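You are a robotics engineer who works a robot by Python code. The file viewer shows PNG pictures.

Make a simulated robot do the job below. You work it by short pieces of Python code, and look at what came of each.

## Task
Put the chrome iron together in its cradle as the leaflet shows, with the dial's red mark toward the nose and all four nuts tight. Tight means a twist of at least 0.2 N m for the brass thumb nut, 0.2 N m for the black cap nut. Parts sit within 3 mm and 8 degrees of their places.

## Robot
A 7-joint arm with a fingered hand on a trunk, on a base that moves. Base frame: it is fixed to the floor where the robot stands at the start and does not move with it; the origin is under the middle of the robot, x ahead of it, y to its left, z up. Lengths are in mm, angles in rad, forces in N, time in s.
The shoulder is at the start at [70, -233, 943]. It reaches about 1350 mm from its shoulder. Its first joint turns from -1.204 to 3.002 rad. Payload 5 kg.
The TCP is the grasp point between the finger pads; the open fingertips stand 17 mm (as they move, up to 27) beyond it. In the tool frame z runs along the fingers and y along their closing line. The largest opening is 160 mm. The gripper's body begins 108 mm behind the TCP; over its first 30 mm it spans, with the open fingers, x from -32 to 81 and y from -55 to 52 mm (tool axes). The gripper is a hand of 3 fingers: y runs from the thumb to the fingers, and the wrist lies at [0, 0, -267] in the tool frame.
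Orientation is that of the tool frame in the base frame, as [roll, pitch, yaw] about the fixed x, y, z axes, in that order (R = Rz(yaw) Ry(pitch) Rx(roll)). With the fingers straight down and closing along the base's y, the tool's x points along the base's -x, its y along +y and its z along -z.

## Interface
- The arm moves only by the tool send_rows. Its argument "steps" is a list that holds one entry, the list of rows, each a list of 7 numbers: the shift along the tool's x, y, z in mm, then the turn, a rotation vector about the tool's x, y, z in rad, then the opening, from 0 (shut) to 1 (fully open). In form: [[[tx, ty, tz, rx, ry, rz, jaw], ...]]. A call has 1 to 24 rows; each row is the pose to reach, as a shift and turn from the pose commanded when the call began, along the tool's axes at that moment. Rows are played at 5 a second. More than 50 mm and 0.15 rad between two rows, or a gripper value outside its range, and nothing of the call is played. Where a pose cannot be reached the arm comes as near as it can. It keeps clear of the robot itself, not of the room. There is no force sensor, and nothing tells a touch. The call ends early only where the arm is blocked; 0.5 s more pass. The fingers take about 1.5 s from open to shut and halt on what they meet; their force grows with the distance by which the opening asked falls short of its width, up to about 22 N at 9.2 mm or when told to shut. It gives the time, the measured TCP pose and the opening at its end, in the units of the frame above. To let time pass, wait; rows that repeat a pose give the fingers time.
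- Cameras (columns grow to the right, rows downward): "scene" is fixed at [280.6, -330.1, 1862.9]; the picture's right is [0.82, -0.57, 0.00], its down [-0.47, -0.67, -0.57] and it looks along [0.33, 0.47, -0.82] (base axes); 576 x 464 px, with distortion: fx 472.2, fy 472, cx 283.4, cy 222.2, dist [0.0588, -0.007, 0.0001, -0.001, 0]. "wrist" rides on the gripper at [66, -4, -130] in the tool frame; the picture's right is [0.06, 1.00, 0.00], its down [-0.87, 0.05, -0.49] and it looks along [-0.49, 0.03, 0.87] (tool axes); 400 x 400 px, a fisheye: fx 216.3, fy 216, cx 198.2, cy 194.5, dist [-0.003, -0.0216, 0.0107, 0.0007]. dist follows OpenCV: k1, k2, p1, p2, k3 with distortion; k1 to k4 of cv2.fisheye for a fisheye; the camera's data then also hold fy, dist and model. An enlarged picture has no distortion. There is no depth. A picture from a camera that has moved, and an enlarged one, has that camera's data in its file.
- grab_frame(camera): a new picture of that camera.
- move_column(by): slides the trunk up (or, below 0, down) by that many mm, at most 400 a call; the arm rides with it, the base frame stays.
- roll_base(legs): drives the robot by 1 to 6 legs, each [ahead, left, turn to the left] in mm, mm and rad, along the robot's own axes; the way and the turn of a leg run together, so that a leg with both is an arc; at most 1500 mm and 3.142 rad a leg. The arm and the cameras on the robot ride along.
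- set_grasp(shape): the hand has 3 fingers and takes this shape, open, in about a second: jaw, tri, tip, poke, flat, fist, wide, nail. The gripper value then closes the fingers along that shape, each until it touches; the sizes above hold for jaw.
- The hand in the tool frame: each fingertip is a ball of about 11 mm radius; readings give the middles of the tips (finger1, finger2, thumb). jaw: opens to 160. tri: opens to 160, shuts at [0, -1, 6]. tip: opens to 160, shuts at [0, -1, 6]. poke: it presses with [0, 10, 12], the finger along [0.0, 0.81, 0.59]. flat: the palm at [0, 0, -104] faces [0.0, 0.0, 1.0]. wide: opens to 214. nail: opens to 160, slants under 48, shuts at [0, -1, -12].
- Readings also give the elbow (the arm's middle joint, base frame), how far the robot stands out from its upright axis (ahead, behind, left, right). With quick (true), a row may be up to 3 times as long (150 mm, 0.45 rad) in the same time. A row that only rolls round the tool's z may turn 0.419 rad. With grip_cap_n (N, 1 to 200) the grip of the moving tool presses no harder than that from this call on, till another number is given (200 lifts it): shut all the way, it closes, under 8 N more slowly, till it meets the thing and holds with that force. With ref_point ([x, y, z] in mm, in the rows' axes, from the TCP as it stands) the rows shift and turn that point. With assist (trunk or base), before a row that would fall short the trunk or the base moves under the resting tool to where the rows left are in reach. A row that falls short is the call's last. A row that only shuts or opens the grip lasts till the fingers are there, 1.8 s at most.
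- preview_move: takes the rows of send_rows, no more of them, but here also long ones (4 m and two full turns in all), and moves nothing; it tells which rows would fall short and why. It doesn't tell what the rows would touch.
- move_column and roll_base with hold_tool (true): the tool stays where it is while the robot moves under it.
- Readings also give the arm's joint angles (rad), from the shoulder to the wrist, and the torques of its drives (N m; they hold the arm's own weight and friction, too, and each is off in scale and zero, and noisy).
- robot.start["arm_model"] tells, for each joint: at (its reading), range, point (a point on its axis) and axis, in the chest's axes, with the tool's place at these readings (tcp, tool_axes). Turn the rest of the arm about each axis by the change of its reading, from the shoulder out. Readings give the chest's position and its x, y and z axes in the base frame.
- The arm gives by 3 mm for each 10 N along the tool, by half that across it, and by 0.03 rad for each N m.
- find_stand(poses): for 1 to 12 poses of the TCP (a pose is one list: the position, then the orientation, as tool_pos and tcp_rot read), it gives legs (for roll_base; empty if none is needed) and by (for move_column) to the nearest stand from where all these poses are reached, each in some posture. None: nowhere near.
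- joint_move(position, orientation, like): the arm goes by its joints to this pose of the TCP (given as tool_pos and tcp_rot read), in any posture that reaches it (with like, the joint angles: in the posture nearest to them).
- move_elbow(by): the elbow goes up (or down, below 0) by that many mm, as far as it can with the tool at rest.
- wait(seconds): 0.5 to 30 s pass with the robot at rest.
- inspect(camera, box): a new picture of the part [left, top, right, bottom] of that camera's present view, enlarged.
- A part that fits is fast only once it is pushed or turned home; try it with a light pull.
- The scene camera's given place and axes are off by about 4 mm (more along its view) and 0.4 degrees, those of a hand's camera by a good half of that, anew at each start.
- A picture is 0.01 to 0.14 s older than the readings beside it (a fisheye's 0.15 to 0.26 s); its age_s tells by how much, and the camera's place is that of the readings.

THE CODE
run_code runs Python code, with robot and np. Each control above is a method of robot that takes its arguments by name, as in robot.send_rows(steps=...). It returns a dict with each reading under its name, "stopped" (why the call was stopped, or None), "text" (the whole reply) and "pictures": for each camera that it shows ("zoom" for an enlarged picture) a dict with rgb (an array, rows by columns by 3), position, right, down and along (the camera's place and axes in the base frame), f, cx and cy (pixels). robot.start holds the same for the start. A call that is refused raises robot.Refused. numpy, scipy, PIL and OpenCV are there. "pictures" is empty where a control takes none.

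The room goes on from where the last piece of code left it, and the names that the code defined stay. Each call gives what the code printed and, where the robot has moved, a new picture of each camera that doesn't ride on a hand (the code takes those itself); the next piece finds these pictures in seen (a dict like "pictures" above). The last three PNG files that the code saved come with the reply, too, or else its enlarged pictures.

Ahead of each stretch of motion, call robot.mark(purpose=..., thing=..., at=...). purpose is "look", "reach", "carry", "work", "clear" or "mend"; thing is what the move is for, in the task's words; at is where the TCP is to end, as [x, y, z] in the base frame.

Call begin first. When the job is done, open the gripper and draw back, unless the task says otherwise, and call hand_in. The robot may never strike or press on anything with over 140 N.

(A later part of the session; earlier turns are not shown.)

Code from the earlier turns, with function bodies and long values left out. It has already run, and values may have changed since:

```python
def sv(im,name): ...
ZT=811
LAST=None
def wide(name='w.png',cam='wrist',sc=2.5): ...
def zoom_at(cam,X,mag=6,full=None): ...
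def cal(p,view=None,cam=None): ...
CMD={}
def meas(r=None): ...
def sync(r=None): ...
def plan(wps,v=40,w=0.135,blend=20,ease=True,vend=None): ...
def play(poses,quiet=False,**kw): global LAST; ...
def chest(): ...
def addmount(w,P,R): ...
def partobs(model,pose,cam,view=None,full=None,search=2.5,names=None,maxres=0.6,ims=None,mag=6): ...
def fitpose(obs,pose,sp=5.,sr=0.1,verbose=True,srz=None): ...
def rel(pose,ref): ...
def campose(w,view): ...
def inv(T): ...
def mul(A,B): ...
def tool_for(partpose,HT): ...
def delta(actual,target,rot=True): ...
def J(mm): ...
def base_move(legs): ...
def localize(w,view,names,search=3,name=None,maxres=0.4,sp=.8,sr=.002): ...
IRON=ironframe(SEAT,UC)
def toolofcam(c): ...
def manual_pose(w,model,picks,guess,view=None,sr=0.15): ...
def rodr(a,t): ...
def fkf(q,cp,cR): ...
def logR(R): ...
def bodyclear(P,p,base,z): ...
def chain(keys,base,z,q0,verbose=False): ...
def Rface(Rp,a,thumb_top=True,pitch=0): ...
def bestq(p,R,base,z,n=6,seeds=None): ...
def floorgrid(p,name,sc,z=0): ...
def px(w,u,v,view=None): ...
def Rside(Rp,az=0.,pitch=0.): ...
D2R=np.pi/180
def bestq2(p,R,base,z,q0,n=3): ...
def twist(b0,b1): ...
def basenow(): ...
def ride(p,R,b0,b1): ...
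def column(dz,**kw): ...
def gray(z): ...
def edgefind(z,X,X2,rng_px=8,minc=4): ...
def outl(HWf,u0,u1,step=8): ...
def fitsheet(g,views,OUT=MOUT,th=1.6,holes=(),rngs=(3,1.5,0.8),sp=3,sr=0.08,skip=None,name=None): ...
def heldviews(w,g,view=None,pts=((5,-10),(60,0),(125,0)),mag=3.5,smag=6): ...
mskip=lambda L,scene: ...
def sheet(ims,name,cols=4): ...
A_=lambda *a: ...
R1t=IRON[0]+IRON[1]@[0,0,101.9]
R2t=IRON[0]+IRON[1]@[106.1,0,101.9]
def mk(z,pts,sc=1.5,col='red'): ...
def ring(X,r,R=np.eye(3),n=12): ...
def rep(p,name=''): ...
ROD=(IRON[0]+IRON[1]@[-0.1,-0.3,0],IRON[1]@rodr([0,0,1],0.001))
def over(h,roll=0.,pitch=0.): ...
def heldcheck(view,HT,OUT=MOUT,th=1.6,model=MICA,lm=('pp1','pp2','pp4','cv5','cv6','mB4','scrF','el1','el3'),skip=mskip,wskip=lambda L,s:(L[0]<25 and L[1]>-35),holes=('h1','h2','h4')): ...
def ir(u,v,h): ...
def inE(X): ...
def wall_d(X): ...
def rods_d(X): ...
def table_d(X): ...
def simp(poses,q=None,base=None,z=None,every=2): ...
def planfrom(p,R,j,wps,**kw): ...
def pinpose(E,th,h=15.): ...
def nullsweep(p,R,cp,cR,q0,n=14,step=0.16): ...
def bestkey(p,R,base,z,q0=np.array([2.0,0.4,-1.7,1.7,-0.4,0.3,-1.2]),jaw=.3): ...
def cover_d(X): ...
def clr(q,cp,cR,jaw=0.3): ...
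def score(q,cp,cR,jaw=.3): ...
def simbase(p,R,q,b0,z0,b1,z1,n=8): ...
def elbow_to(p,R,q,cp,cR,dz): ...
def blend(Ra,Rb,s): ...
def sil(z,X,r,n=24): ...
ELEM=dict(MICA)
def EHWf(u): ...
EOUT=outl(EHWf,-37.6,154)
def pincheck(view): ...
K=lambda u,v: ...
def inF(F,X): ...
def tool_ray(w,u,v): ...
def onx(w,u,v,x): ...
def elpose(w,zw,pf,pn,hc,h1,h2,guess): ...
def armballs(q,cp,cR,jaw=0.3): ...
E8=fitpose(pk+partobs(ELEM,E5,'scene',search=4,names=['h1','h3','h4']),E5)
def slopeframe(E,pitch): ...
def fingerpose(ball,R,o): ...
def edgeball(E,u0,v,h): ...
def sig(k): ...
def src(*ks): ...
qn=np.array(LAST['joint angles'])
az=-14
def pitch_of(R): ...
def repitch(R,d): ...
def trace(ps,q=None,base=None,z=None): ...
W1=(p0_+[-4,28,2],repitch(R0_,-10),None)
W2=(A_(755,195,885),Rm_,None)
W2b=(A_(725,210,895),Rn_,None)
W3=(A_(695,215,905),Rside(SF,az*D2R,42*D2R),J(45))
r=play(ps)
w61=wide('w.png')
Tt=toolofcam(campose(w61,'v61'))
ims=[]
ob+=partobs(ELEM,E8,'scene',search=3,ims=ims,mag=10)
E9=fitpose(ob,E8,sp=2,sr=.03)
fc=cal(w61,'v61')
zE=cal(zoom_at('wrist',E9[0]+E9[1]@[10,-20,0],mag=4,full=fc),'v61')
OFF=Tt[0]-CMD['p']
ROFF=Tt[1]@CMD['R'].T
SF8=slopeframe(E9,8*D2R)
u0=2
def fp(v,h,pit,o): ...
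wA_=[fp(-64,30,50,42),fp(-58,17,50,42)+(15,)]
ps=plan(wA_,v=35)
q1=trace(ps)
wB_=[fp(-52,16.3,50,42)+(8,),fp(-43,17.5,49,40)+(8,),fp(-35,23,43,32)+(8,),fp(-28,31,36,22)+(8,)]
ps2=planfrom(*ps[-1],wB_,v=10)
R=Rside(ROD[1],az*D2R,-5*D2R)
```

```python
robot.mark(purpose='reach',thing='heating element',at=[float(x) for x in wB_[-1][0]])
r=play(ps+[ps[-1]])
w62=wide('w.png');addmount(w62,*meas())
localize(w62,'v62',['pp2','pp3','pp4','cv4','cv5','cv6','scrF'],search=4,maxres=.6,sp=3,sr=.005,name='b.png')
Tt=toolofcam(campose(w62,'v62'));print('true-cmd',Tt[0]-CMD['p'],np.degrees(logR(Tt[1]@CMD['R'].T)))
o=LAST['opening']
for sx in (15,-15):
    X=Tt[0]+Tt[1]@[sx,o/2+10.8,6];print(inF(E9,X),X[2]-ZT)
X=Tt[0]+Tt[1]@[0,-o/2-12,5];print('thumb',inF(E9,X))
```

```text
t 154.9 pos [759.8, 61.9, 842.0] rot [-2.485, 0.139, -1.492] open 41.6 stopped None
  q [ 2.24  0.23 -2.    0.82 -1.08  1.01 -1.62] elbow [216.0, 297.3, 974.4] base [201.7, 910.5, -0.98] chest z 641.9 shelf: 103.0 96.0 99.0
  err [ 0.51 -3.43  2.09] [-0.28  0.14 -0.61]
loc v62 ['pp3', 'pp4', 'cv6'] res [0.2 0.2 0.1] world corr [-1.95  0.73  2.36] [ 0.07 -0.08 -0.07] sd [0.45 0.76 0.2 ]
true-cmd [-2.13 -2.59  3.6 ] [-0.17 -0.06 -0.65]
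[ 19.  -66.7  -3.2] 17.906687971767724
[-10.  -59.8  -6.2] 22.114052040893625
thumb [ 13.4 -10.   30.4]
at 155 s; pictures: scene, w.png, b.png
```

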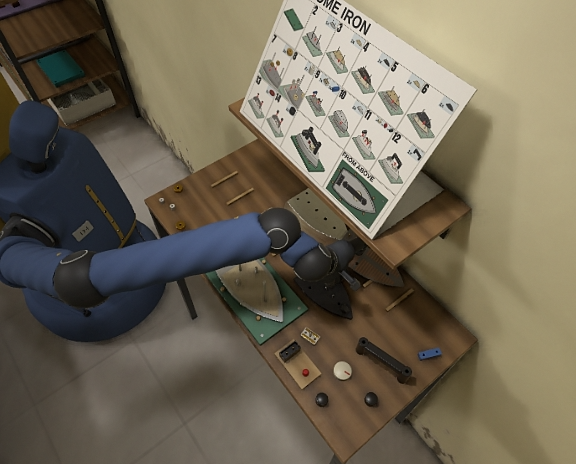

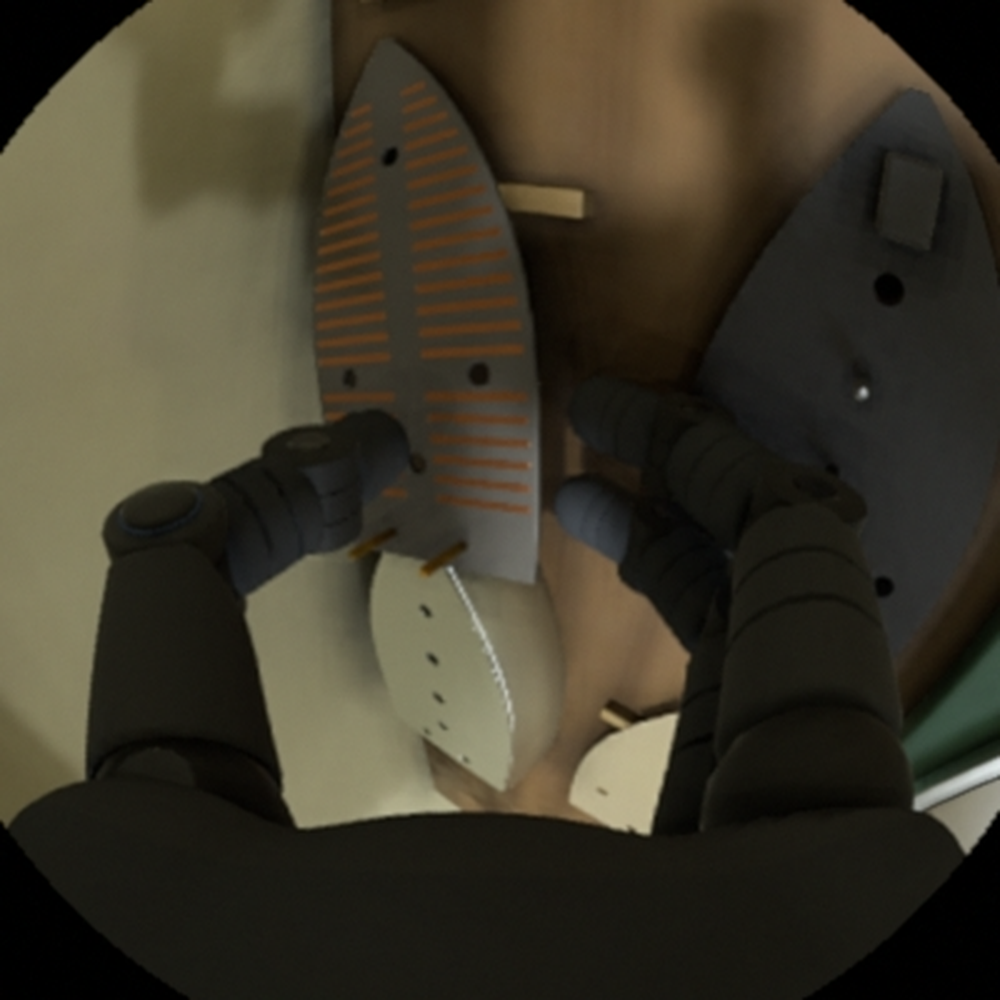

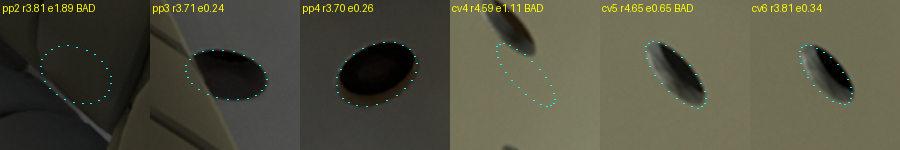

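```python
OFF=Tt[0]-CMD['p']-[0,0,0.5];ROFF=Tt[1]@CMD['R'].T
wB_=[fp(-53,16.3,50,42)+(8,),fp(-43,17.5,49,40)+(8,),fp(-35,23,43,32)+(8,),fp(-28,31,36,20)+(8,),fp(-27,32,35,0)+(8,)]
ps2=plan(wB_,v=10);print(len(ps2))
r=play(ps2+[ps2[-1]]*3,grip_cap_n=20)
w63=wide('w.png');addmount(w63,*meas())
zs=zoom_at('scene',E9[0]+[0,-30,0],mag=5);sv(zs['rgb'],'a.png')
```

```text
7
t 157.4 pos [776.8, 75.6, 840.8] rot [-2.213, 0.134, -1.493] open 0.4 stopped None
  q [ 2.1   0.46 -1.66  1.14 -0.89  0.65 -1.43] elbow [122.8, 221.9, 903.7] base [201.7, 910.4, -0.98] chest z 641.7 shelf: 188.0 160.0 160.0
  err [ 3.8  -1.94  0.16] [-0.24 -0.21 -0.74]
at 157 s; pictures: scene, w.png, a.png
```

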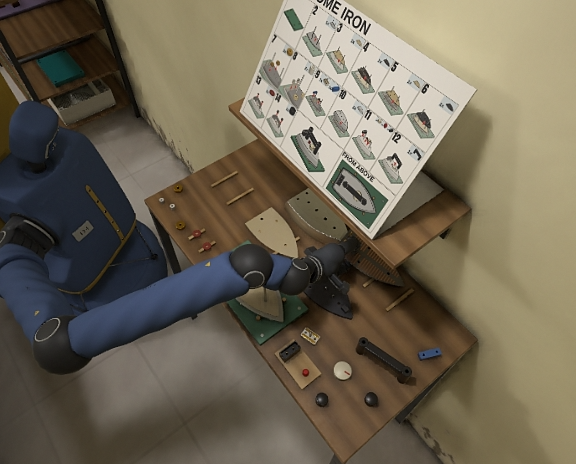

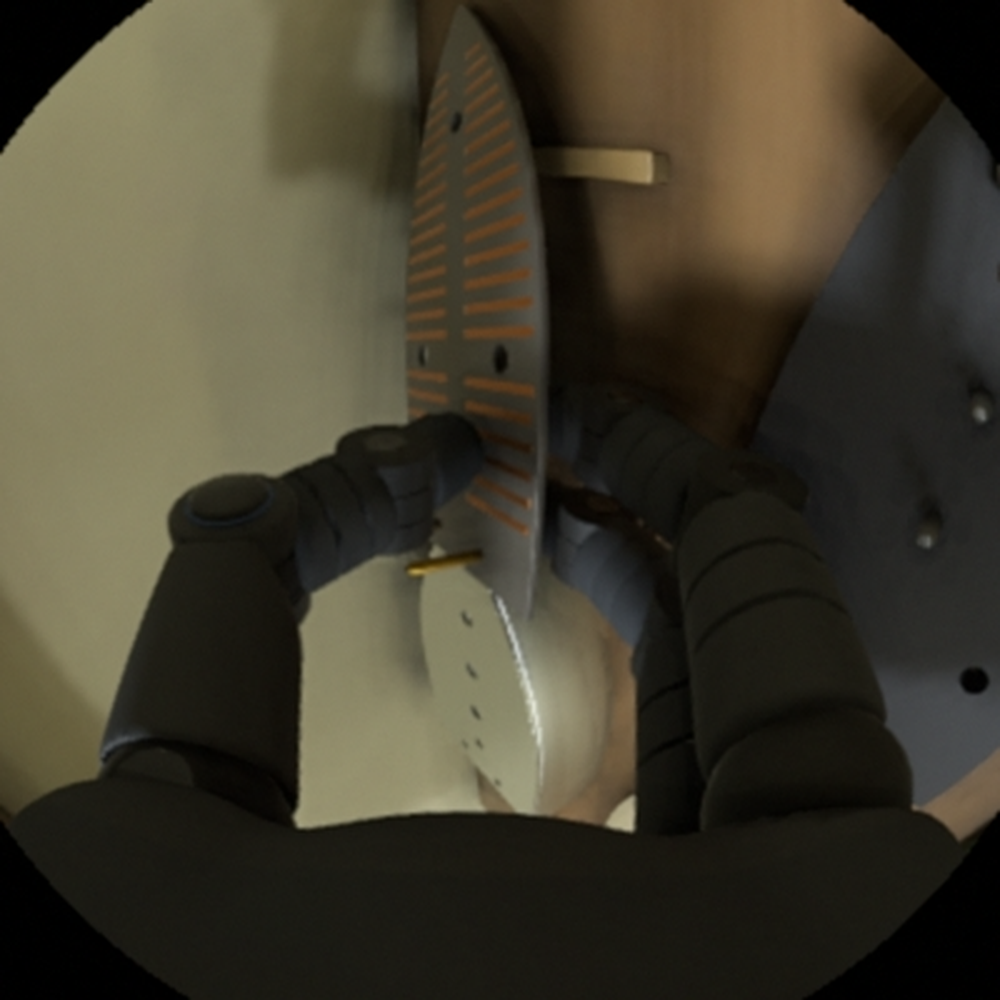

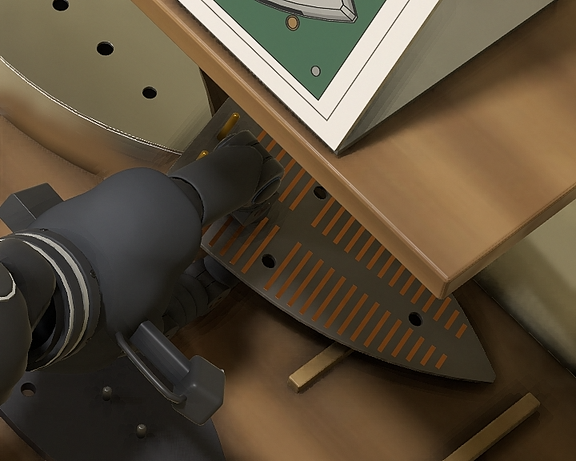

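```python
localize(w63,'v63',['pp2','pp3','pp4','cv4','cv5','cv6','scrF'],search=4,maxres=.6,sp=3,sr=.005)
Tt=toolofcam(campose(w63,'v63'));print('true-cmd',Tt[0]-CMD['p'],np.degrees(logR(Tt[1]@CMD['R'].T)))
g=(E9[0]+[0,0,5],E9[1]@rodr([1,0,0],-25*D2R))
g=manual_pose(w63,ELEM,{'h2':(423,357),'h3':(500,358),'h4':(456,122)},g,'v63',sr=.1);print(g)
ims=[];ob=partobs(ELEM,g,'wrist','v63',w63,search=3,ims=ims,names=['h3','h4']);ob+=partobs(ELEM,g,'scene',search=5,ims=ims,mag=10,names=['h2','h3','h4'])
E10=fitpose(ob,g,sp=4,sr=.1);sheet(ims,'c.png',8)
print(E10,rel(E10,E9))
for L in ([15,10.8,6],[-15,10.8,6],[0,-12,5]): print(inF(E10,Tt[0]+Tt[1]@L))
print(rel(E10,Tt),E10[1].T@Tt[1])
```

```text
loc v63 ['cv6'] res [0.] world corr [0.01 0.13 0.31] [ 0.01 -0.01  0.  ] sd [1.02 1.22 2.92]
true-cmd [ 2.56 -0.99 -0.93] [-0.22 -0.09 -0.78]
(array([795.5 ,  85.53, 836.67]), array([[ 0.32,  0.93,  0.19],
       [-0.92,  0.35, -0.17],
       [-0.23, -0.12,  0.97]]))
fit n 4 res [5.  1.7 1.3 2. ] sd [0.15 0.09 0.25] [0.19 0.18 0.1 ]
(array([796.89,  86.  , 834.69]), array([[ 0.31,  0.93,  0.2 ],
       [-0.93,  0.34, -0.17],
       [-0.22, -0.13,  0.97]])) (array([ 0.49,  3.06, -0.1 ]), array([-16.38,   0.6 ,  -0.25]))
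[ 16.3 -27.   -9.4]
[-12.7 -19.6 -10.9]
[  3.1 -14.1  10.7]
(array([-7.03, -8.39, 21.2 ]), array([115.89, -12.86,  11.97])) [[ 0.97 -0.07  0.24]
 [-0.25 -0.44  0.86]
 [ 0.05 -0.9  -0.44]]
at 157 s; pictures: c.png
```

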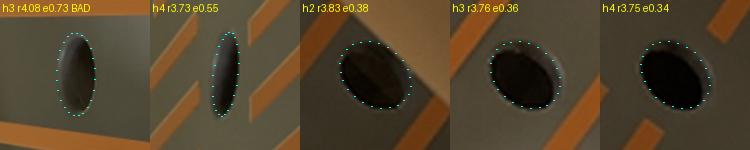

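```python
p0_=CMD['p'];R0_=CMD['R']
Rf=Rside(ROD[1],az*D2R,0*D2R)
pf_=ir(2,-18.5,125)-Rf@[0,0,5.5]
C1=(p0_+[-3,-3,35],blend(R0_,Rf,0.3),0,14)
C2=(p0_+[-25,0,110],blend(R0_,Rf,0.6),0,30)
C3=(A_(650,140,995),blend(R0_,Rf,0.9),0,40)
C4=(A_(560,180,985),Rf,0,40)
C5=(pf_,Rf,0,25)
ps=plan([C1,C2,C3,C4,C5],v=40,w=.1);q1=trace(ps);print(q1)
```

```text
0 [772.  77. 848.] pit 35 j5 [ 484.   85. 1042.] wr [556.  41. 999.] [122, 98, 49, 20, 79] 60 0.0
1 [771.  76. 861.] pit 30 j5 [ 466.   91. 1035.] wr [543.  51. 996.] [132, 105, 39, 29, 81] 65 0.0
2 [770.  75. 876.] pit 26 j5 [ 450.   97. 1027.] wr [531.  61. 994.] [138, 112, 32, 38, 83] 71 0.0
3 [762.  76. 901.] pit 22 j5 [ 432.  105. 1030.] wr [ 516.   73. 1003.] [121, 124, 32, 59, 94] 75 0.0
4 [754.  77. 929.] pit 18 j5 [ 414.  114. 1034.] wr [ 501.   84. 1013.] [101, 137, 39, 82, 108] 79 0.0
5 [740.  83. 954.] pit 14 j5 [ 393.  127. 1036.] wr [ 482.  100. 1019.] [88, 155, 41, 102, 126] 83 0.0
6 [710. 102. 968.] pit 11 j5 [ 359.  150. 1030.] wr [ 449.  128. 1017.] [77, 188, 39, 112, 142] 86 0.0
7 [679. 121. 982.] pit 7 j5 [ 325.  174. 1025.] wr [ 417.  156. 1015.] [72, 221, 30, 123, 161] 83 0.0
8 [648. 140. 993.] pit 4 j5 [ 293.  197. 1018.] wr [ 385.  183. 1011.] [83, 254, 30, 131, 181] 73 0.0
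9 [613. 156. 991.] pit 2 j5 [ 258.  215. 1007.] wr [ 351.  202. 1001.] [111, 289, 26, 127, 201] 64 0.0
10 [578. 172. 987.] pit 1 j5 [222. 232. 995.] wr [316. 222. 991.] [144, 325, -1, 122, 225] 56 0.0
11 [551. 183. 978.] pit 0 j5 [195. 245. 982.] wr [289. 235. 978.] [172, 351, 10, 112, 243] 49 0.0
12 [532. 190. 965.] pit 0 j5 [176. 252. 969.] wr [270. 242. 965.] [195, 369, 30, 99, 255] 45 0.0
13 [513. 197. 951.] pit 0 j5 [157. 259. 955.] wr [251. 249. 951.] [218, 388, 50, 85, 268] 40 0.0
14 [503. 201. 944.] pit 0 j5 [148. 263. 948.] wr [241. 252. 945.] [230, 397, 60, 78, 275] 38 0.0
[ 2.02  1.14 -1.35  2.13 -0.51 -0.09 -1.1 ]
at 157 s; pictures: none, as the robot has not moved
```

```python
robot.mark(purpose='carry',thing='heating element',at=[float(x) for x in ir(2,-24,55)])
C1=(p0_+[-3,-3,30],blend(R0_,Rf,0.25),0,14)
C1b=(p0_+[-10,-2,65],blend(R0_,Rf,0.4),0,25)
ps=plan([C1,C1b],v=40,w=.1)
r=play(ps+[ps[-1]])
w64=wide('w.png');addmount(w64,*meas())
zs=zoom_at('scene',E9[0]+[0,-30,60],mag=5);sv(zs['rgb'],'a.png')
```

```text
t 159.5 pos [765.7, 71.0, 904.7] rot [-1.96, 0.056, -1.59] open 1.5 stopped None
  q [ 2.05  0.58 -1.52  1.34 -0.71  0.37 -1.32] elbow [54.9, 205.0, 868.7] base [201.7, 910.5, -0.98] chest z 641.7 shelf: 248.0 188.0 162.0
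  err [ 2.7  -4.54 -0.94] [-0.3  -0.13 -0.42]
at 159 s; pictures: scene, w.png, a.png
```

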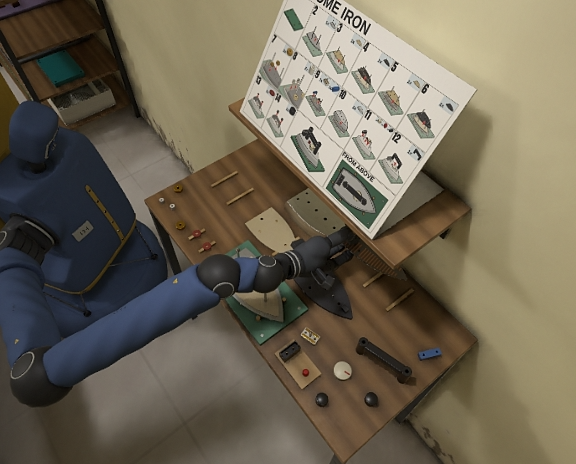

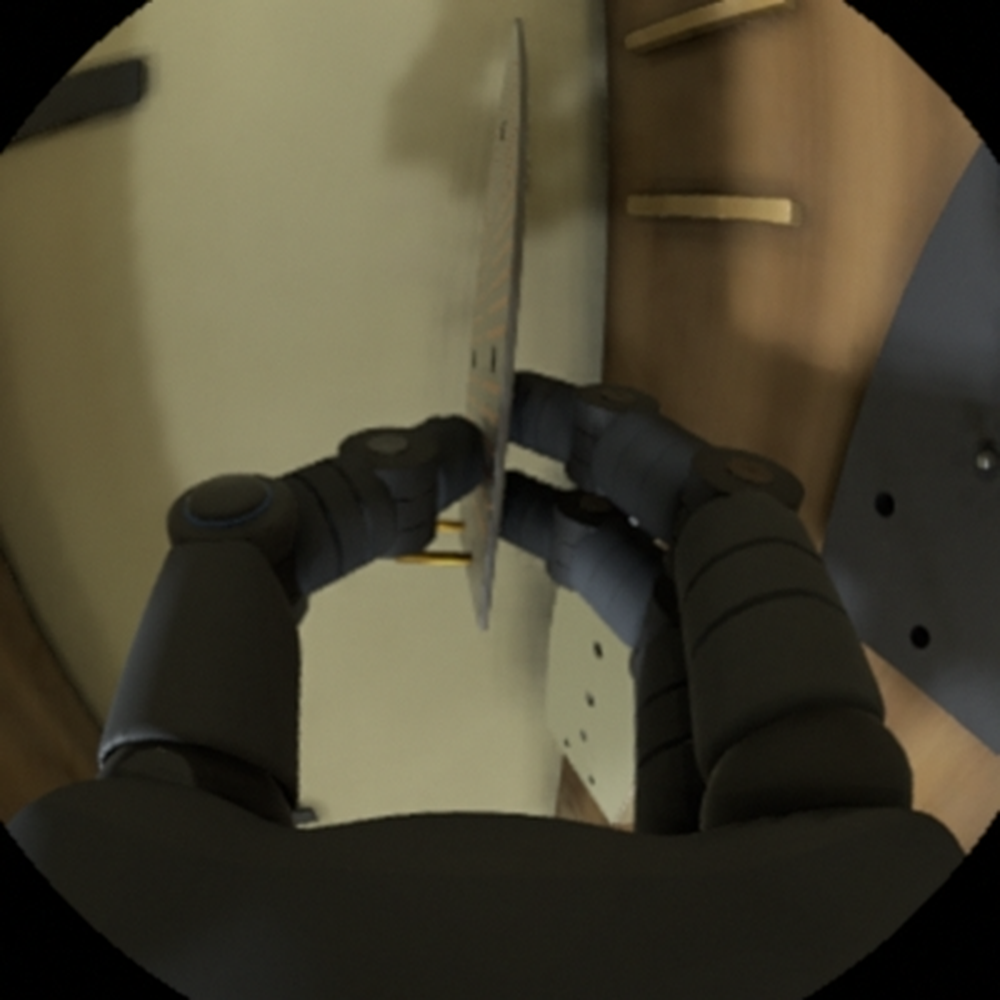

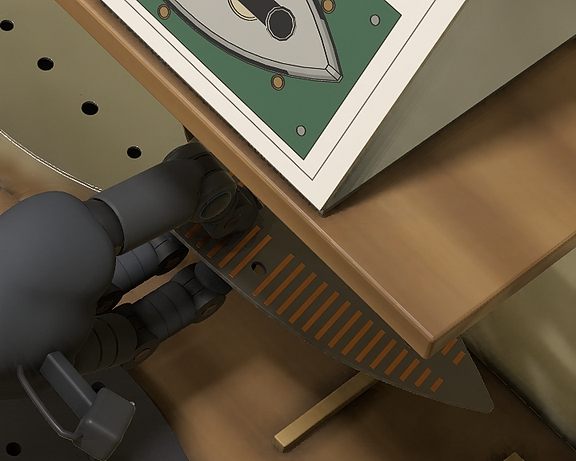

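```python
localize(w64,'v64',['pp1','pp2','pp3','cv4','cv5','cv6'],search=4,maxres=.6,sp=3,sr=.005)
Tt=toolofcam(campose(w64,'v64'));print('true-cmd',Tt[0]-CMD['p'],np.degrees(logR(Tt[1]@CMD['R'].T)))
H0=mul(inv(toolofcam(campose(w63,'v63'))),E10)
g=mul(Tt,H0);c_=g[0]+g[1]@[3,-18,0];Rr=g[1]@rodr([1,0,0],-18*D2R);g=(c_-Rr@[3,-18,0],Rr)
M2=dict(ELEM);M2.update(pn=([-27.9,-16,23],2),pb=([-27.9,-16,0],2),pfb=([-27.9,16,0],2),nose=([154,0,0],1),hc=([-37.6,-42.3,0],1))
g=manual_pose(w64,M2,{'h2':(474,358),'h3':(493,358),'h4':(502,130),'pn':(398,558),'pb':(470,559),'pfb':(463,526),'nose':(516,19),'hc':(483,628)},g,'v64',sr=.3)
V=heldviews(w64,g,'v64')
E11=fitsheet(g,V[1:],EOUT,2.,rngs=(1.5,.8,.5),skip=lambda L,s:(L[0]<25 and L[1]>-35),sp=np.array([1,1,3]),sr=np.array([.05,.05,.01]),name='a.png')
HTE=mul(inv(Tt),E11);print(HTE)
for L in ([15,11.5,6],[-15,11.5,6],[0,-12.7,5]): print(inF(E11,Tt[0]+Tt[1]@L))
T5=tool_for(over(130),HTE);print(T5, pitch_of(T5[1]))
```

```text
loc v64 ['pp1', 'pp2', 'cv4'] res [0.2 0.1 0. ] world corr [-0.18  0.39  0.64] [-0.03 -0.03 -0.06] sd [0.73 0.65 0.4 ]
true-cmd [ 2.37 -2.95 -0.93] [-0.32 -0.08 -0.49]
edges 46 inl 46 holes [] sd [0.95 0.73 0.43] [0.22 0.08 0.5 ]
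(array([-7.76, -3.28, 21.26]), array([[ 0.96, -0.28,  0.05],
       [ 0.02, -0.11, -0.99],
       [ 0.28,  0.95, -0.1 ]]))
[ 17.8 -22.5 -12. ]
[-11.  -14.2 -13.5]
[  2.7 -16.6  11.4]
(array([503.86, 200.2 , 948.74]), array([[-0.23, -0.11,  0.97],
       [-0.97, -0.02, -0.23],
       [ 0.05, -0.99, -0.1 ]])) 5.866645593032024
at 159 s; pictures: a.png
```

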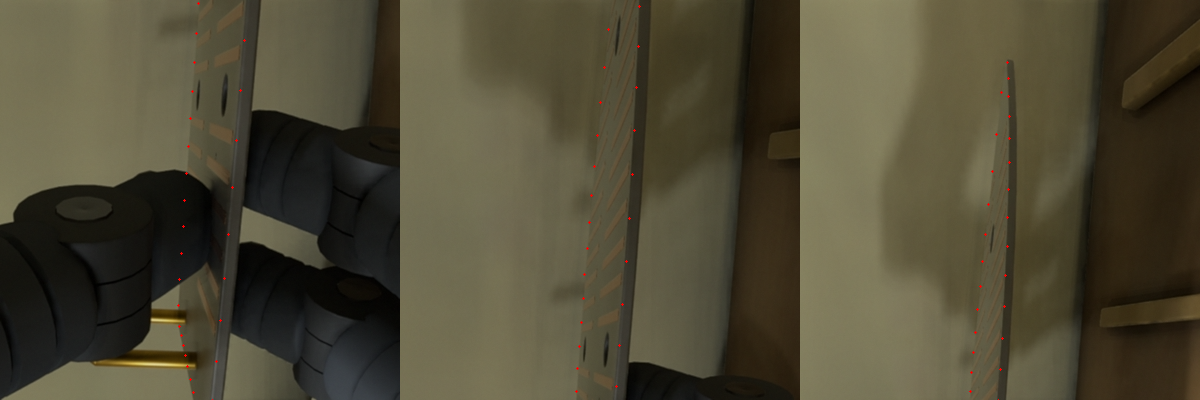

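```python
OFF=Tt[0]-CMD['p'];ROFF=Tt[1]@CMD['R'].T
T5=tool_for(over(114),HTE);Rf=ROFF.T@T5[1];pf_=T5[0]-OFF*[0.5,1,1]
R0_=CMD['R'];p0_=CMD['p']
C2=(p0_+[-25,5,50],blend(R0_,Rf,0.4),0,30)
C3=(A_(660,125,1000),blend(R0_,Rf,0.8),0,40)
C4=(A_(530,190,1003),Rf,0,42)
C5=(pf_+[3,0,25],Rf,0,30)
C6=(pf_,Rf,0,14)
ps=plan([C2,C3,C4,C5,C6],v=40,w=.1);q1=simp(ps,every=0)
r=play(ps+[ps[-1]]*2)
w65,Tt,pE,pS=heldcheck('v65',HTE,EOUT,2.,ELEM,lm=('pp1','pp2','pp3','pp4','cv5','cv6','mB4','scrF'))
```

```text
worst {'shelf': 63, 'wall': 132, 'rods': 24, 'table': 73, 'cover': 104, 'm': 39}
t 162.7 pos [505.8, 202.6, 932.7] rot [-1.678, -0.047, -1.801] open 1.6 stopped None
  q [ 2.1   1.11 -1.38  2.12 -0.65 -0.08 -1.07] elbow [-221.2, 247.9, 791.7] base [201.7, 910.5, -0.98] chest z 638.6 shelf: 524.0 442.0 246.0
  err [ 3.12 -0.55 -0.97] [-0.19  0.16 -0.57]
loc v65 ['pp1', 'pp2', 'pp3', 'pp4', 'cv6', 'scrF'] res [0.2 0.3 0.3 0.1 0.1 0.7] world corr [ 0.09 -0.91 -0.63] [-0.07 -0.17 -0.1 ] sd [0.86 0.84 0.36]
edges 46 inl 46 holes [] sd [0.29 0.29 0.06] [0.06 0.07 0.17]
wrist h1 [ -2.42   1.72 112.52] h4 [ -2.52   1.56 112.19] rot [-0.72  0.18 -0.09]
edges 40 inl 36 holes [-1.5 -0.7 -0.1  0.4] sd [0.06 0.07 0.02] [0.12 0.08 0.07]
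scene h1 [ -3.19   0.79 112.32] h4 [ -3.29   0.68 112.41] rot [-0.77 -0.05 -0.06]
at 163 s; pictures: scene, b.png
```

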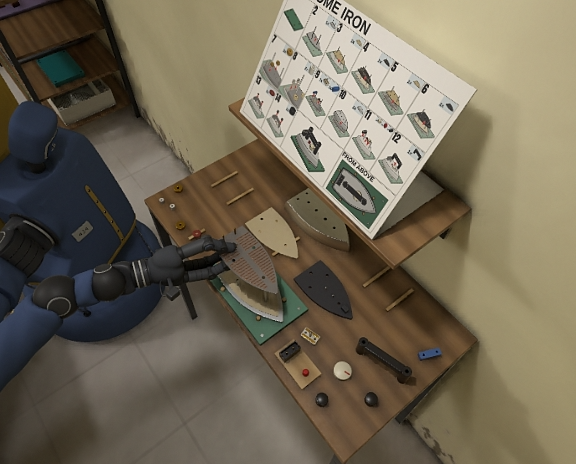

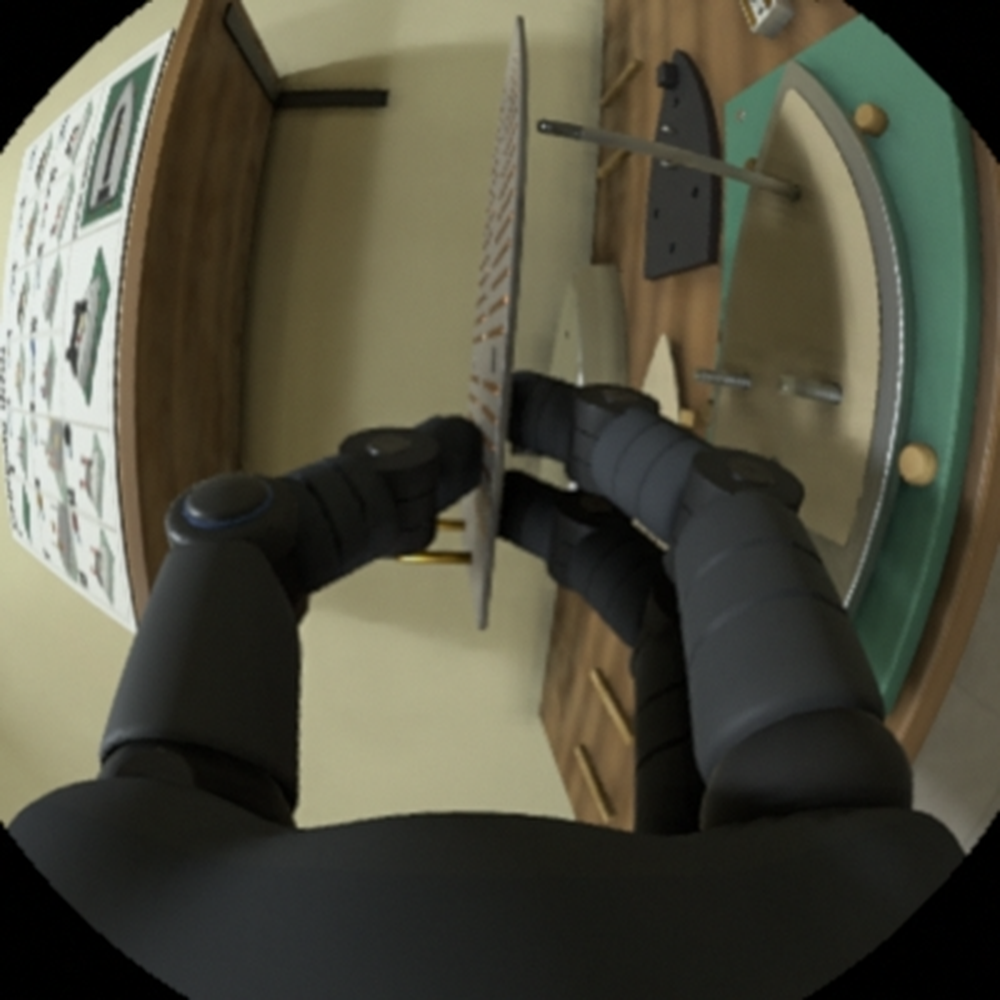

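```python
p,R=delta(pS,over(107,0));print(p-CMD['p'])
r=play([(p,R,0)]*3)
HTE=mul(inv(Tt),pE)
w66,Tt,pE,pS=heldcheck('v66',HTE,EOUT,2.,ELEM,lm=('pp1','pp2','pp3','pp4','cv5','cv6','mB4','scrF'))
print(rel(ROD,IRON),rel(pS,ROD))
z=cal(zoom_at('scene',R2t,mag=16));z1=cal(zoom_at('scene',R1t,mag=16))
sheet([mk(z1,ring(R1t,3,n=16)),mk(z,ring(R2t,3,n=16))],'c.png',2)
```

```text
[-0.93 -3.18 -5.62]
t 163.4 pos [505.1, 200.0, 926.6] rot [-1.657, -0.043, -1.803] open 1.5 stopped None
  q [ 2.08  1.12 -1.38  2.13 -0.62 -0.09 -1.09] elbow [-226.4, 246.9, 781.2] base [201.7, 910.4, -0.98] chest z 638.7 shelf: 530.0 448.0 251.0
  err [ 3.36  0.04 -1.45] [-0.31 -0.29 -0.75]
loc v66 ['pp1', 'pp2', 'pp3', 'pp4', 'scrF'] res [0.1 0.  0.2 0.1 0.3] world corr [-0.08 -0.4  -0.34] [ 0.01 -0.11 -0.11] sd [0.86 0.82 0.6 ]
edges 48 inl 47 holes [] sd [0.3  0.29 0.07] [0.07 0.09 0.17]
wrist h1 [  0.9   -0.81 107.59] h4 [  0.8   -1.11 107.42] rot [ 0.19  0.09 -0.16]
edges 39 inl 37 holes [-2.6 -1.7  0.4  0.4] sd [0.06 0.09 0.02] [0.09 0.07 0.07]
scene h1 [ -0.26  -0.89 107.54] h4 [ -0.36  -1.07 107.48] rot [ 0.15  0.03 -0.1 ]
(array([-0.1, -0.3,  0. ]), array([0.  , 0.  , 0.06])) (array([ -0.16,  -0.59, 107.54]), array([ 0.15,  0.03, -0.15]))
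at 163 s; pictures: scene, b.png, c.png
```

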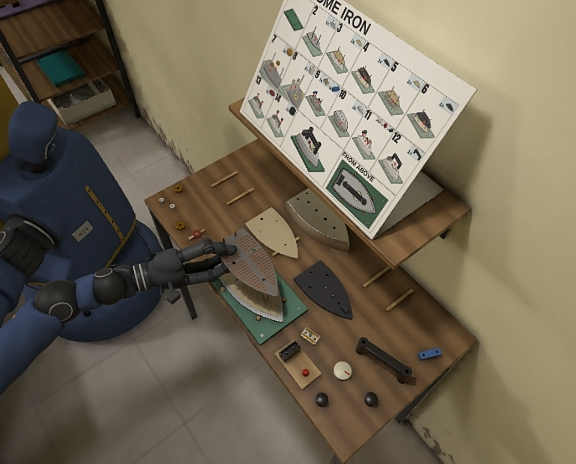

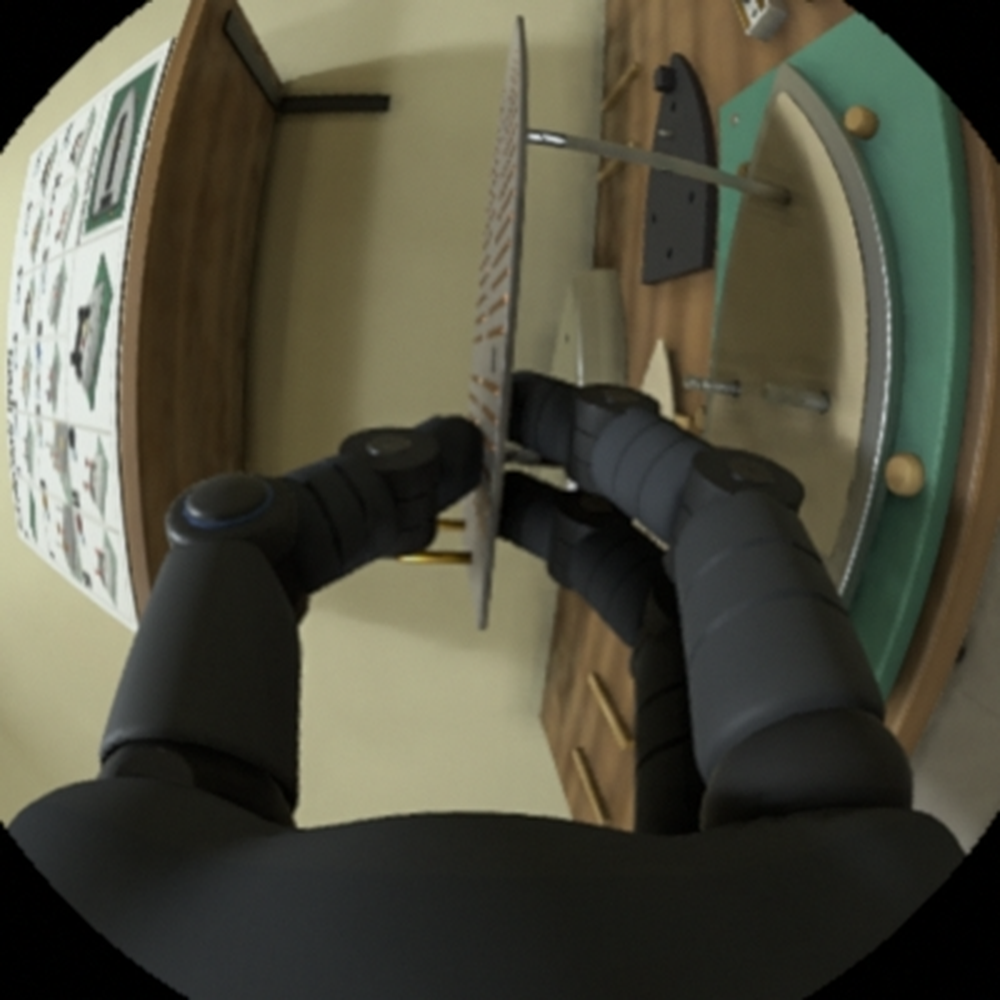

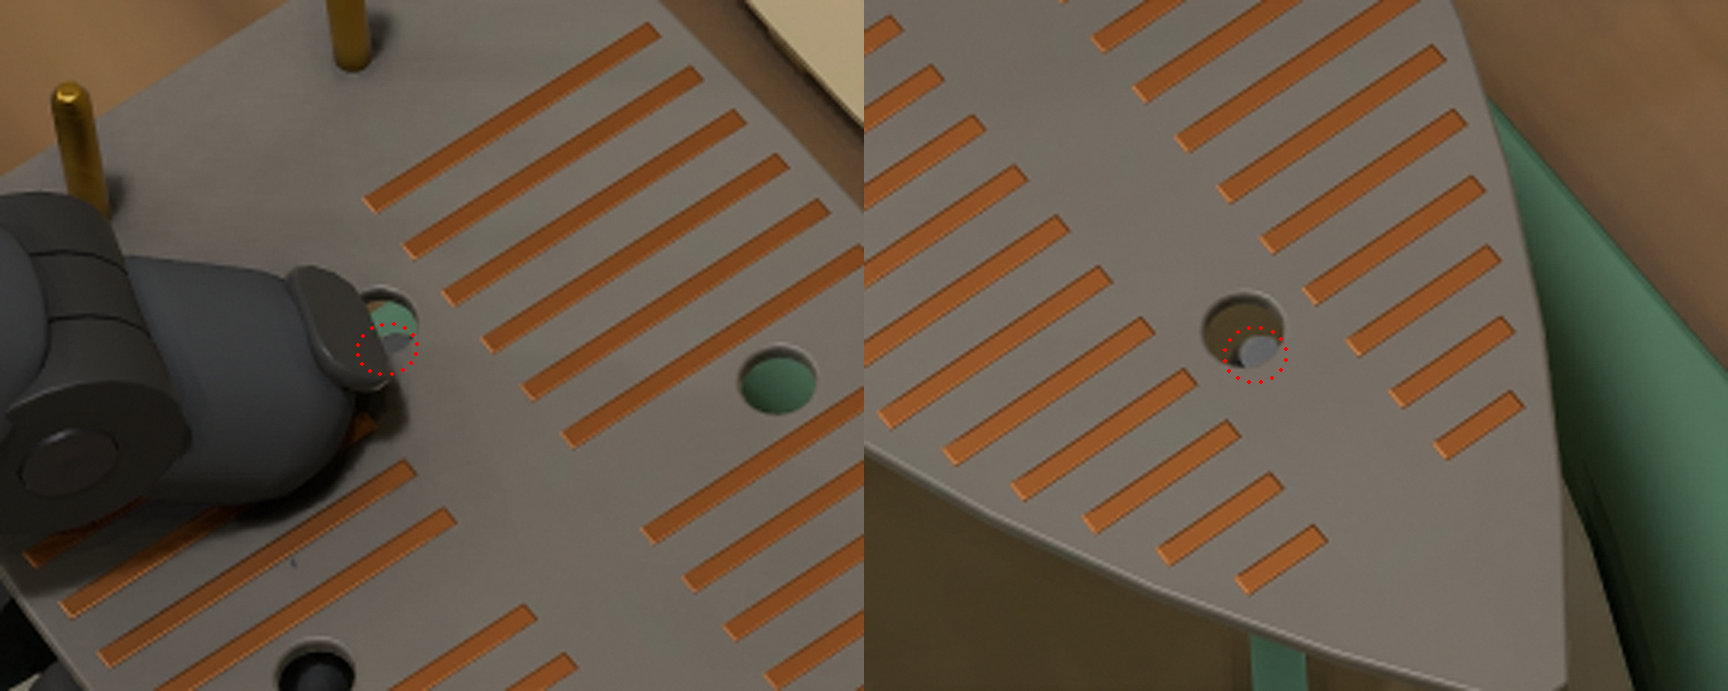

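```python
p,R=delta(pS,over(107,0));p=p+[0.1,0,0]
ps=plan([(p+[0,0,-1],R,0,4),(p+[0,0,-8],R,0,4),(p+[0,0,-22],R,0,8)],v=5)
r=play(ps+[ps[-1]])
w67=wide('b.png')
z=cal(zoom_at('scene',R2t,mag=12));z1=cal(zoom_at('scene',R1t,mag=12))
sheet([z1['rgb'],z['rgb']],'c.png',2)
```

```text
t 164.7 pos [506.3, 199.4, 904.7] rot [-1.655, -0.043, -1.801] open 1.6 stopped None
  q [ 2.05  1.14 -1.39  2.16 -0.6  -0.12 -1.11] elbow [-231.5, 245.0, 769.6] base [201.8, 910.4, -0.98] chest z 638.9 shelf: 536.0 456.0 268.0
  err [ 3.85 -0.38 -0.87] [-0.29 -0.56 -0.78]
at 165 s; pictures: scene, b.png, c.png
```

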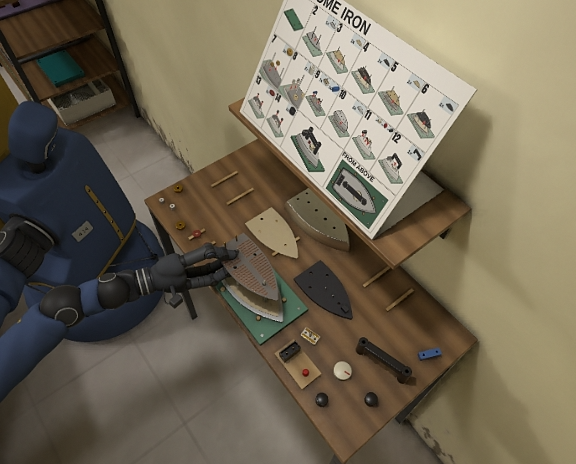

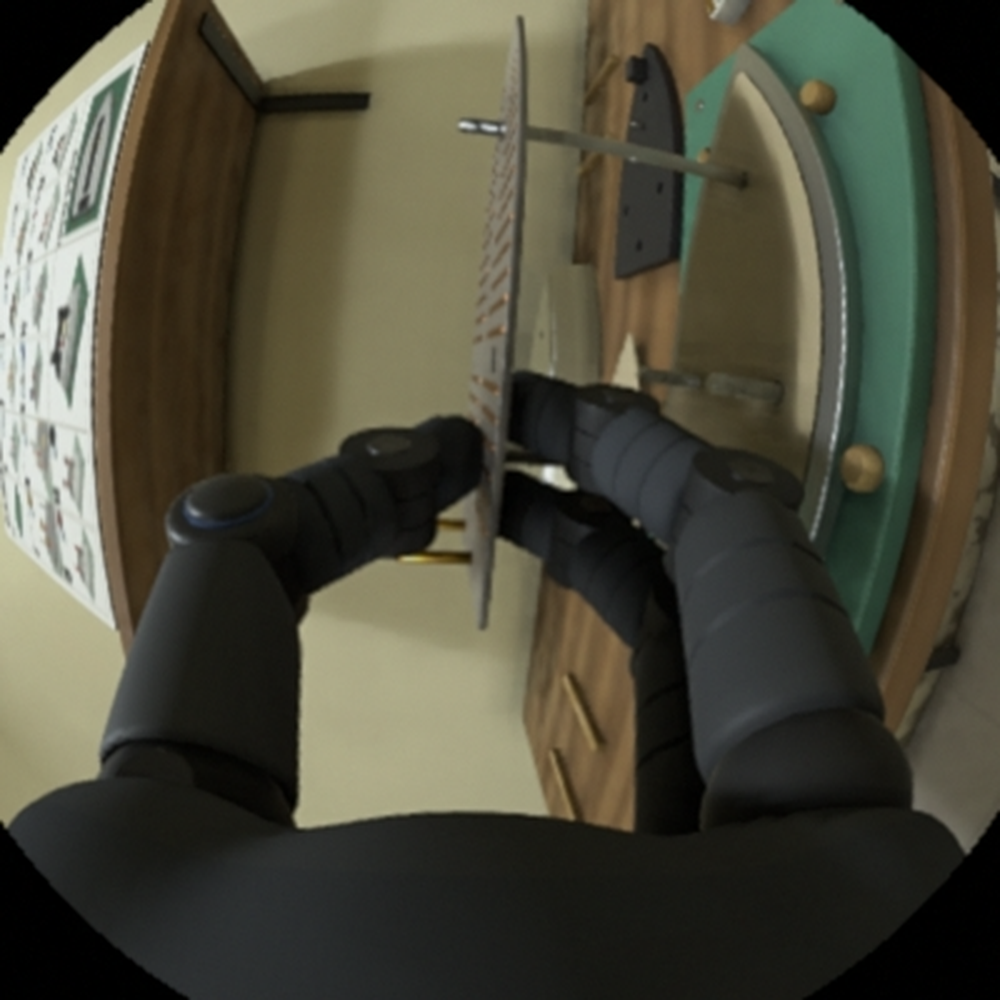

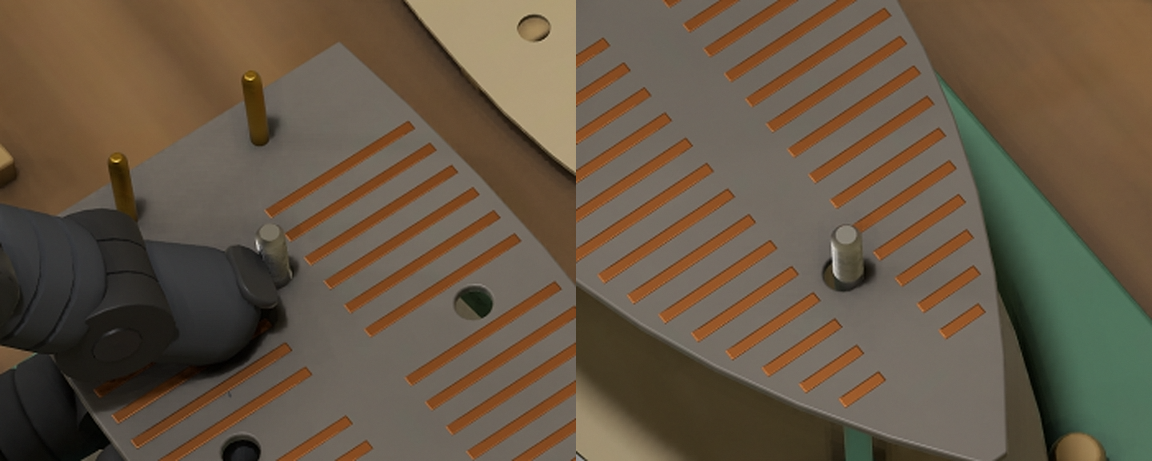

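```python
p=CMD['p'].copy();R=CMD['R']
pl=p+[-0.5,0,-29]
ps=plan([(pl,R,0,9)],v=9)
r=play(ps+[ps[-1]],quiet=True)
robot.mark(purpose='clear',thing='heating element',at=[float(x) for x in pl+[-68,12,20]])
zb=R[:,2]*[1,1,0];zb/=np.linalg.norm(zb)
ps=plan([(pl,R,J(10),5),(pl-zb*38,R,J(12),22),(pl-zb*68+[0,0,20],R,J(20),25)],v=20)
r=play(ps+[ps[-1]])
w68=wide('b.png')
z=cal(zoom_at('scene',ir(55,0,20),mag=5));sv(z['rgb'],'c.png')
```

```text
!! clock: 166.4
tool_pos: [507.2, 202.9, 898.5]
tcp_rot: [-1.638, -0.04, -1.798]
opening: 0.8
shape: jaw
fingertips: [[15.0, 8.0, 4.7], [-15.3, 8.0, 4.8], [0.0, -10.7, 3.0]]
joint angles: [2.002, 1.152, -1.36, 2.173, -0.571, -0.138, -1.122]
joint torques: [35.21, 5.2, 19.98, -6.1, 3.59, -0.17, -0.17]
elbow: [-231.9, 246.7, 755.0]
joints allow a turn about the tool's z of: [4.189, -1.92]
trunk travel left (down, up): [-30.0, 910.0]
robot x, y, heading: [202.2, 910.4, -0.976]
stands out: [788.0, 280.0, 280.0, 820.0]
chest position: [202.6, 904.0, 639.2]
chest axes: [[0.5588, -0.8293, -0.0048], [0.8293, 0.5588, 0.0016], [0.0013, -0.0049, 1.0]]
stopped in row 4: the arm was blocked; the commanded pose is now the measured one
t 166.4 pos [507.2, 202.9, 898.5] rot [-1.638, -0.04, -1.798] open 0.8 stopped stopped in row 4: the arm was blocked; the commanded pose is now the measured one
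  q [ 2.    1.15 -1.36  2.17 -0.57 -0.14 -1.12] elbow [-231.9, 246.7, 755.0] base [202.2, 910.4, -0.976] chest z 639.2 shelf: 541.0 461.0 273.0
err [ 5.25  3.12 21.93]
!! clock: 168.0
tool_pos: [501.2, 210.1, 898.3]
tcp_rot: [-1.641, -0.04, -1.793]
opening: 11.4
shape: jaw
fingertips: [[14.5, 14.9, 6.1], [-15.5, 13.8, 5.4], [0.0, -16.7, 4.3]]
joint angles: [1.95, 1.145, -1.272, 2.183, -0.623, -0.134, -1.114]
joint torques: [33.23, -7.28, 19.7, -8.69, 2.14, -0.93, -0.22]
elbow: [-228.3, 241.7, 748.3]
joints allow a turn about the tool's z of: [4.189, -1.92]
trunk travel left (down, up): [-31.0, 909.0]
robot x, y, heading: [202.2, 910.1, -0.976]
stands out: [778.0, 280.0, 280.0, 823.0]
chest position: [199.9, 902.2, 639.6]
chest axes: [[0.5592, -0.829, -0.0034], [0.829, 0.5592, 0.0058], [-0.0029, -0.0061, 1.0]]
stopped in row 3: the arm was blocked; the commanded pose is now the measured one
t 168.0 pos [501.2, 210.1, 898.3] rot [-1.641, -0.04, -1.793] open 11.4 stopped stopped in row 3: the arm was blocked; the commanded pose is now the measured one
  q [ 1.95  1.15 -1.27  2.18 -0.62 -0.13 -1.11] elbow [-228.3, 241.7, 748.3] base [202.2, 910.1, -0.976] chest z 639.6 shelf: 545.0 464.0 274.0
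err [65.61 -4.51  1.73]
at 169 s; pictures: scene, b.png, c.png
```

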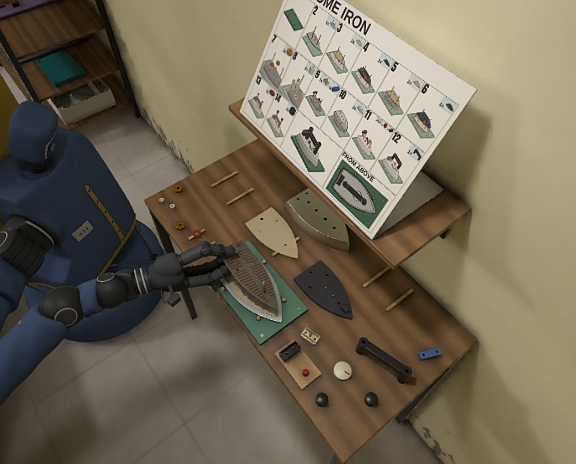

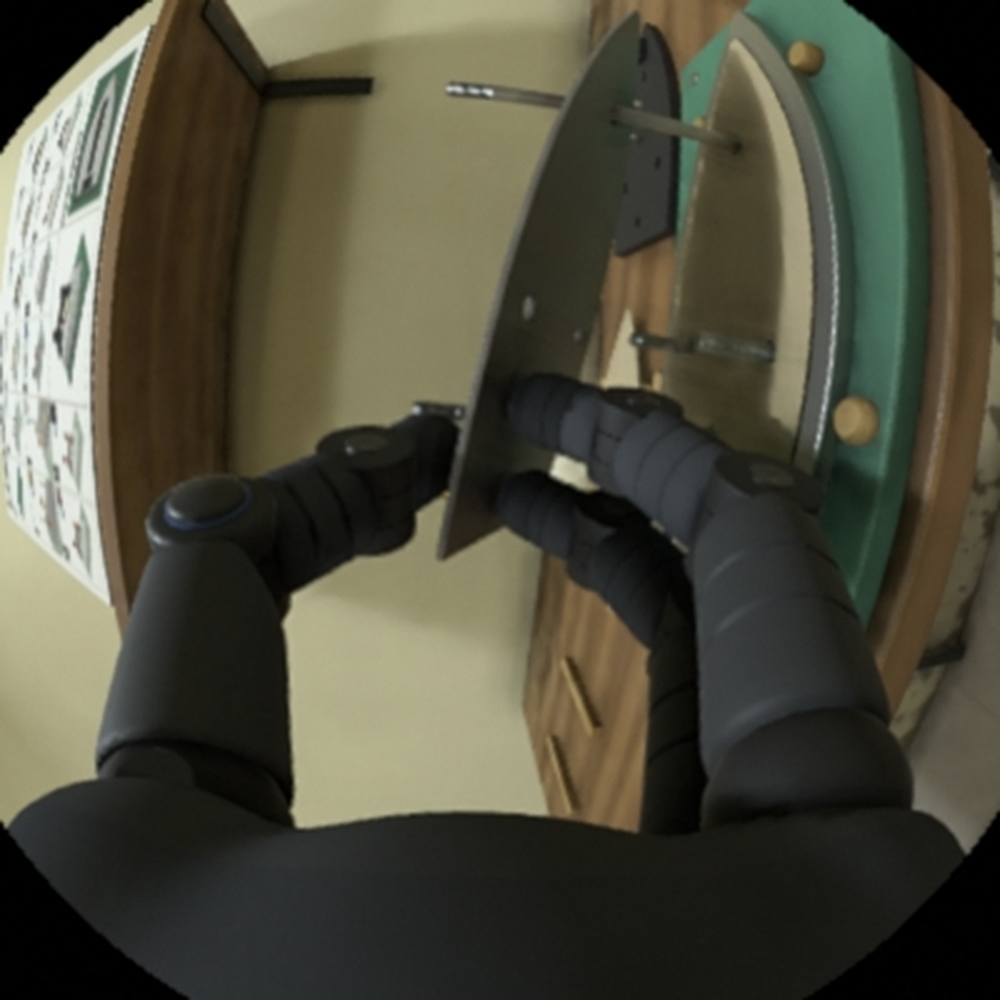

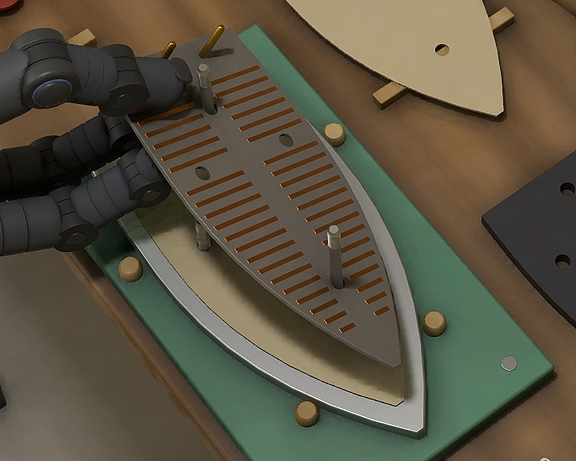

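```python
sync();CMD['jaw']=J(12)
q=np.array(LAST['joint angles']);cp,cR=chest();P=fkf(q,cp,cR)[2];print(np.round(P))
EL=A_(-228,242,748)
cands=[]
for k,v in list(globals().items()):
    if isinstance(v,dict) and 'rgb' in v and 'position' in v and 'raw' not in v and v['rgb'].shape[0]==400 and v.get('f',0)<230:
        d=EL-np.array(v['position']);c=d@np.array(v['along'])/np.linalg.norm(d)
        cands.append((round(float(np.degrees(np.arccos(c)))),k))
print(sorted(cands)[:8])
```

```text
[[ 118.  764.  639.]
 [  45.  715.  639.]
 [ -46.  576.  663.]
 [-232.  236.  744.]
 [ 147.  279.  932.]
 [ 240.  270.  920.]
 [ 293.  257.  916.]]
[(64, 'h2'), (64, 'w0'), (69, 'w1'), (77, 'w47'), (77, 'w59'), (78, 'w50'), (78, 'w53'), (78, 'w58')]
at 169 s; pictures: none, as the robot has not moved
```

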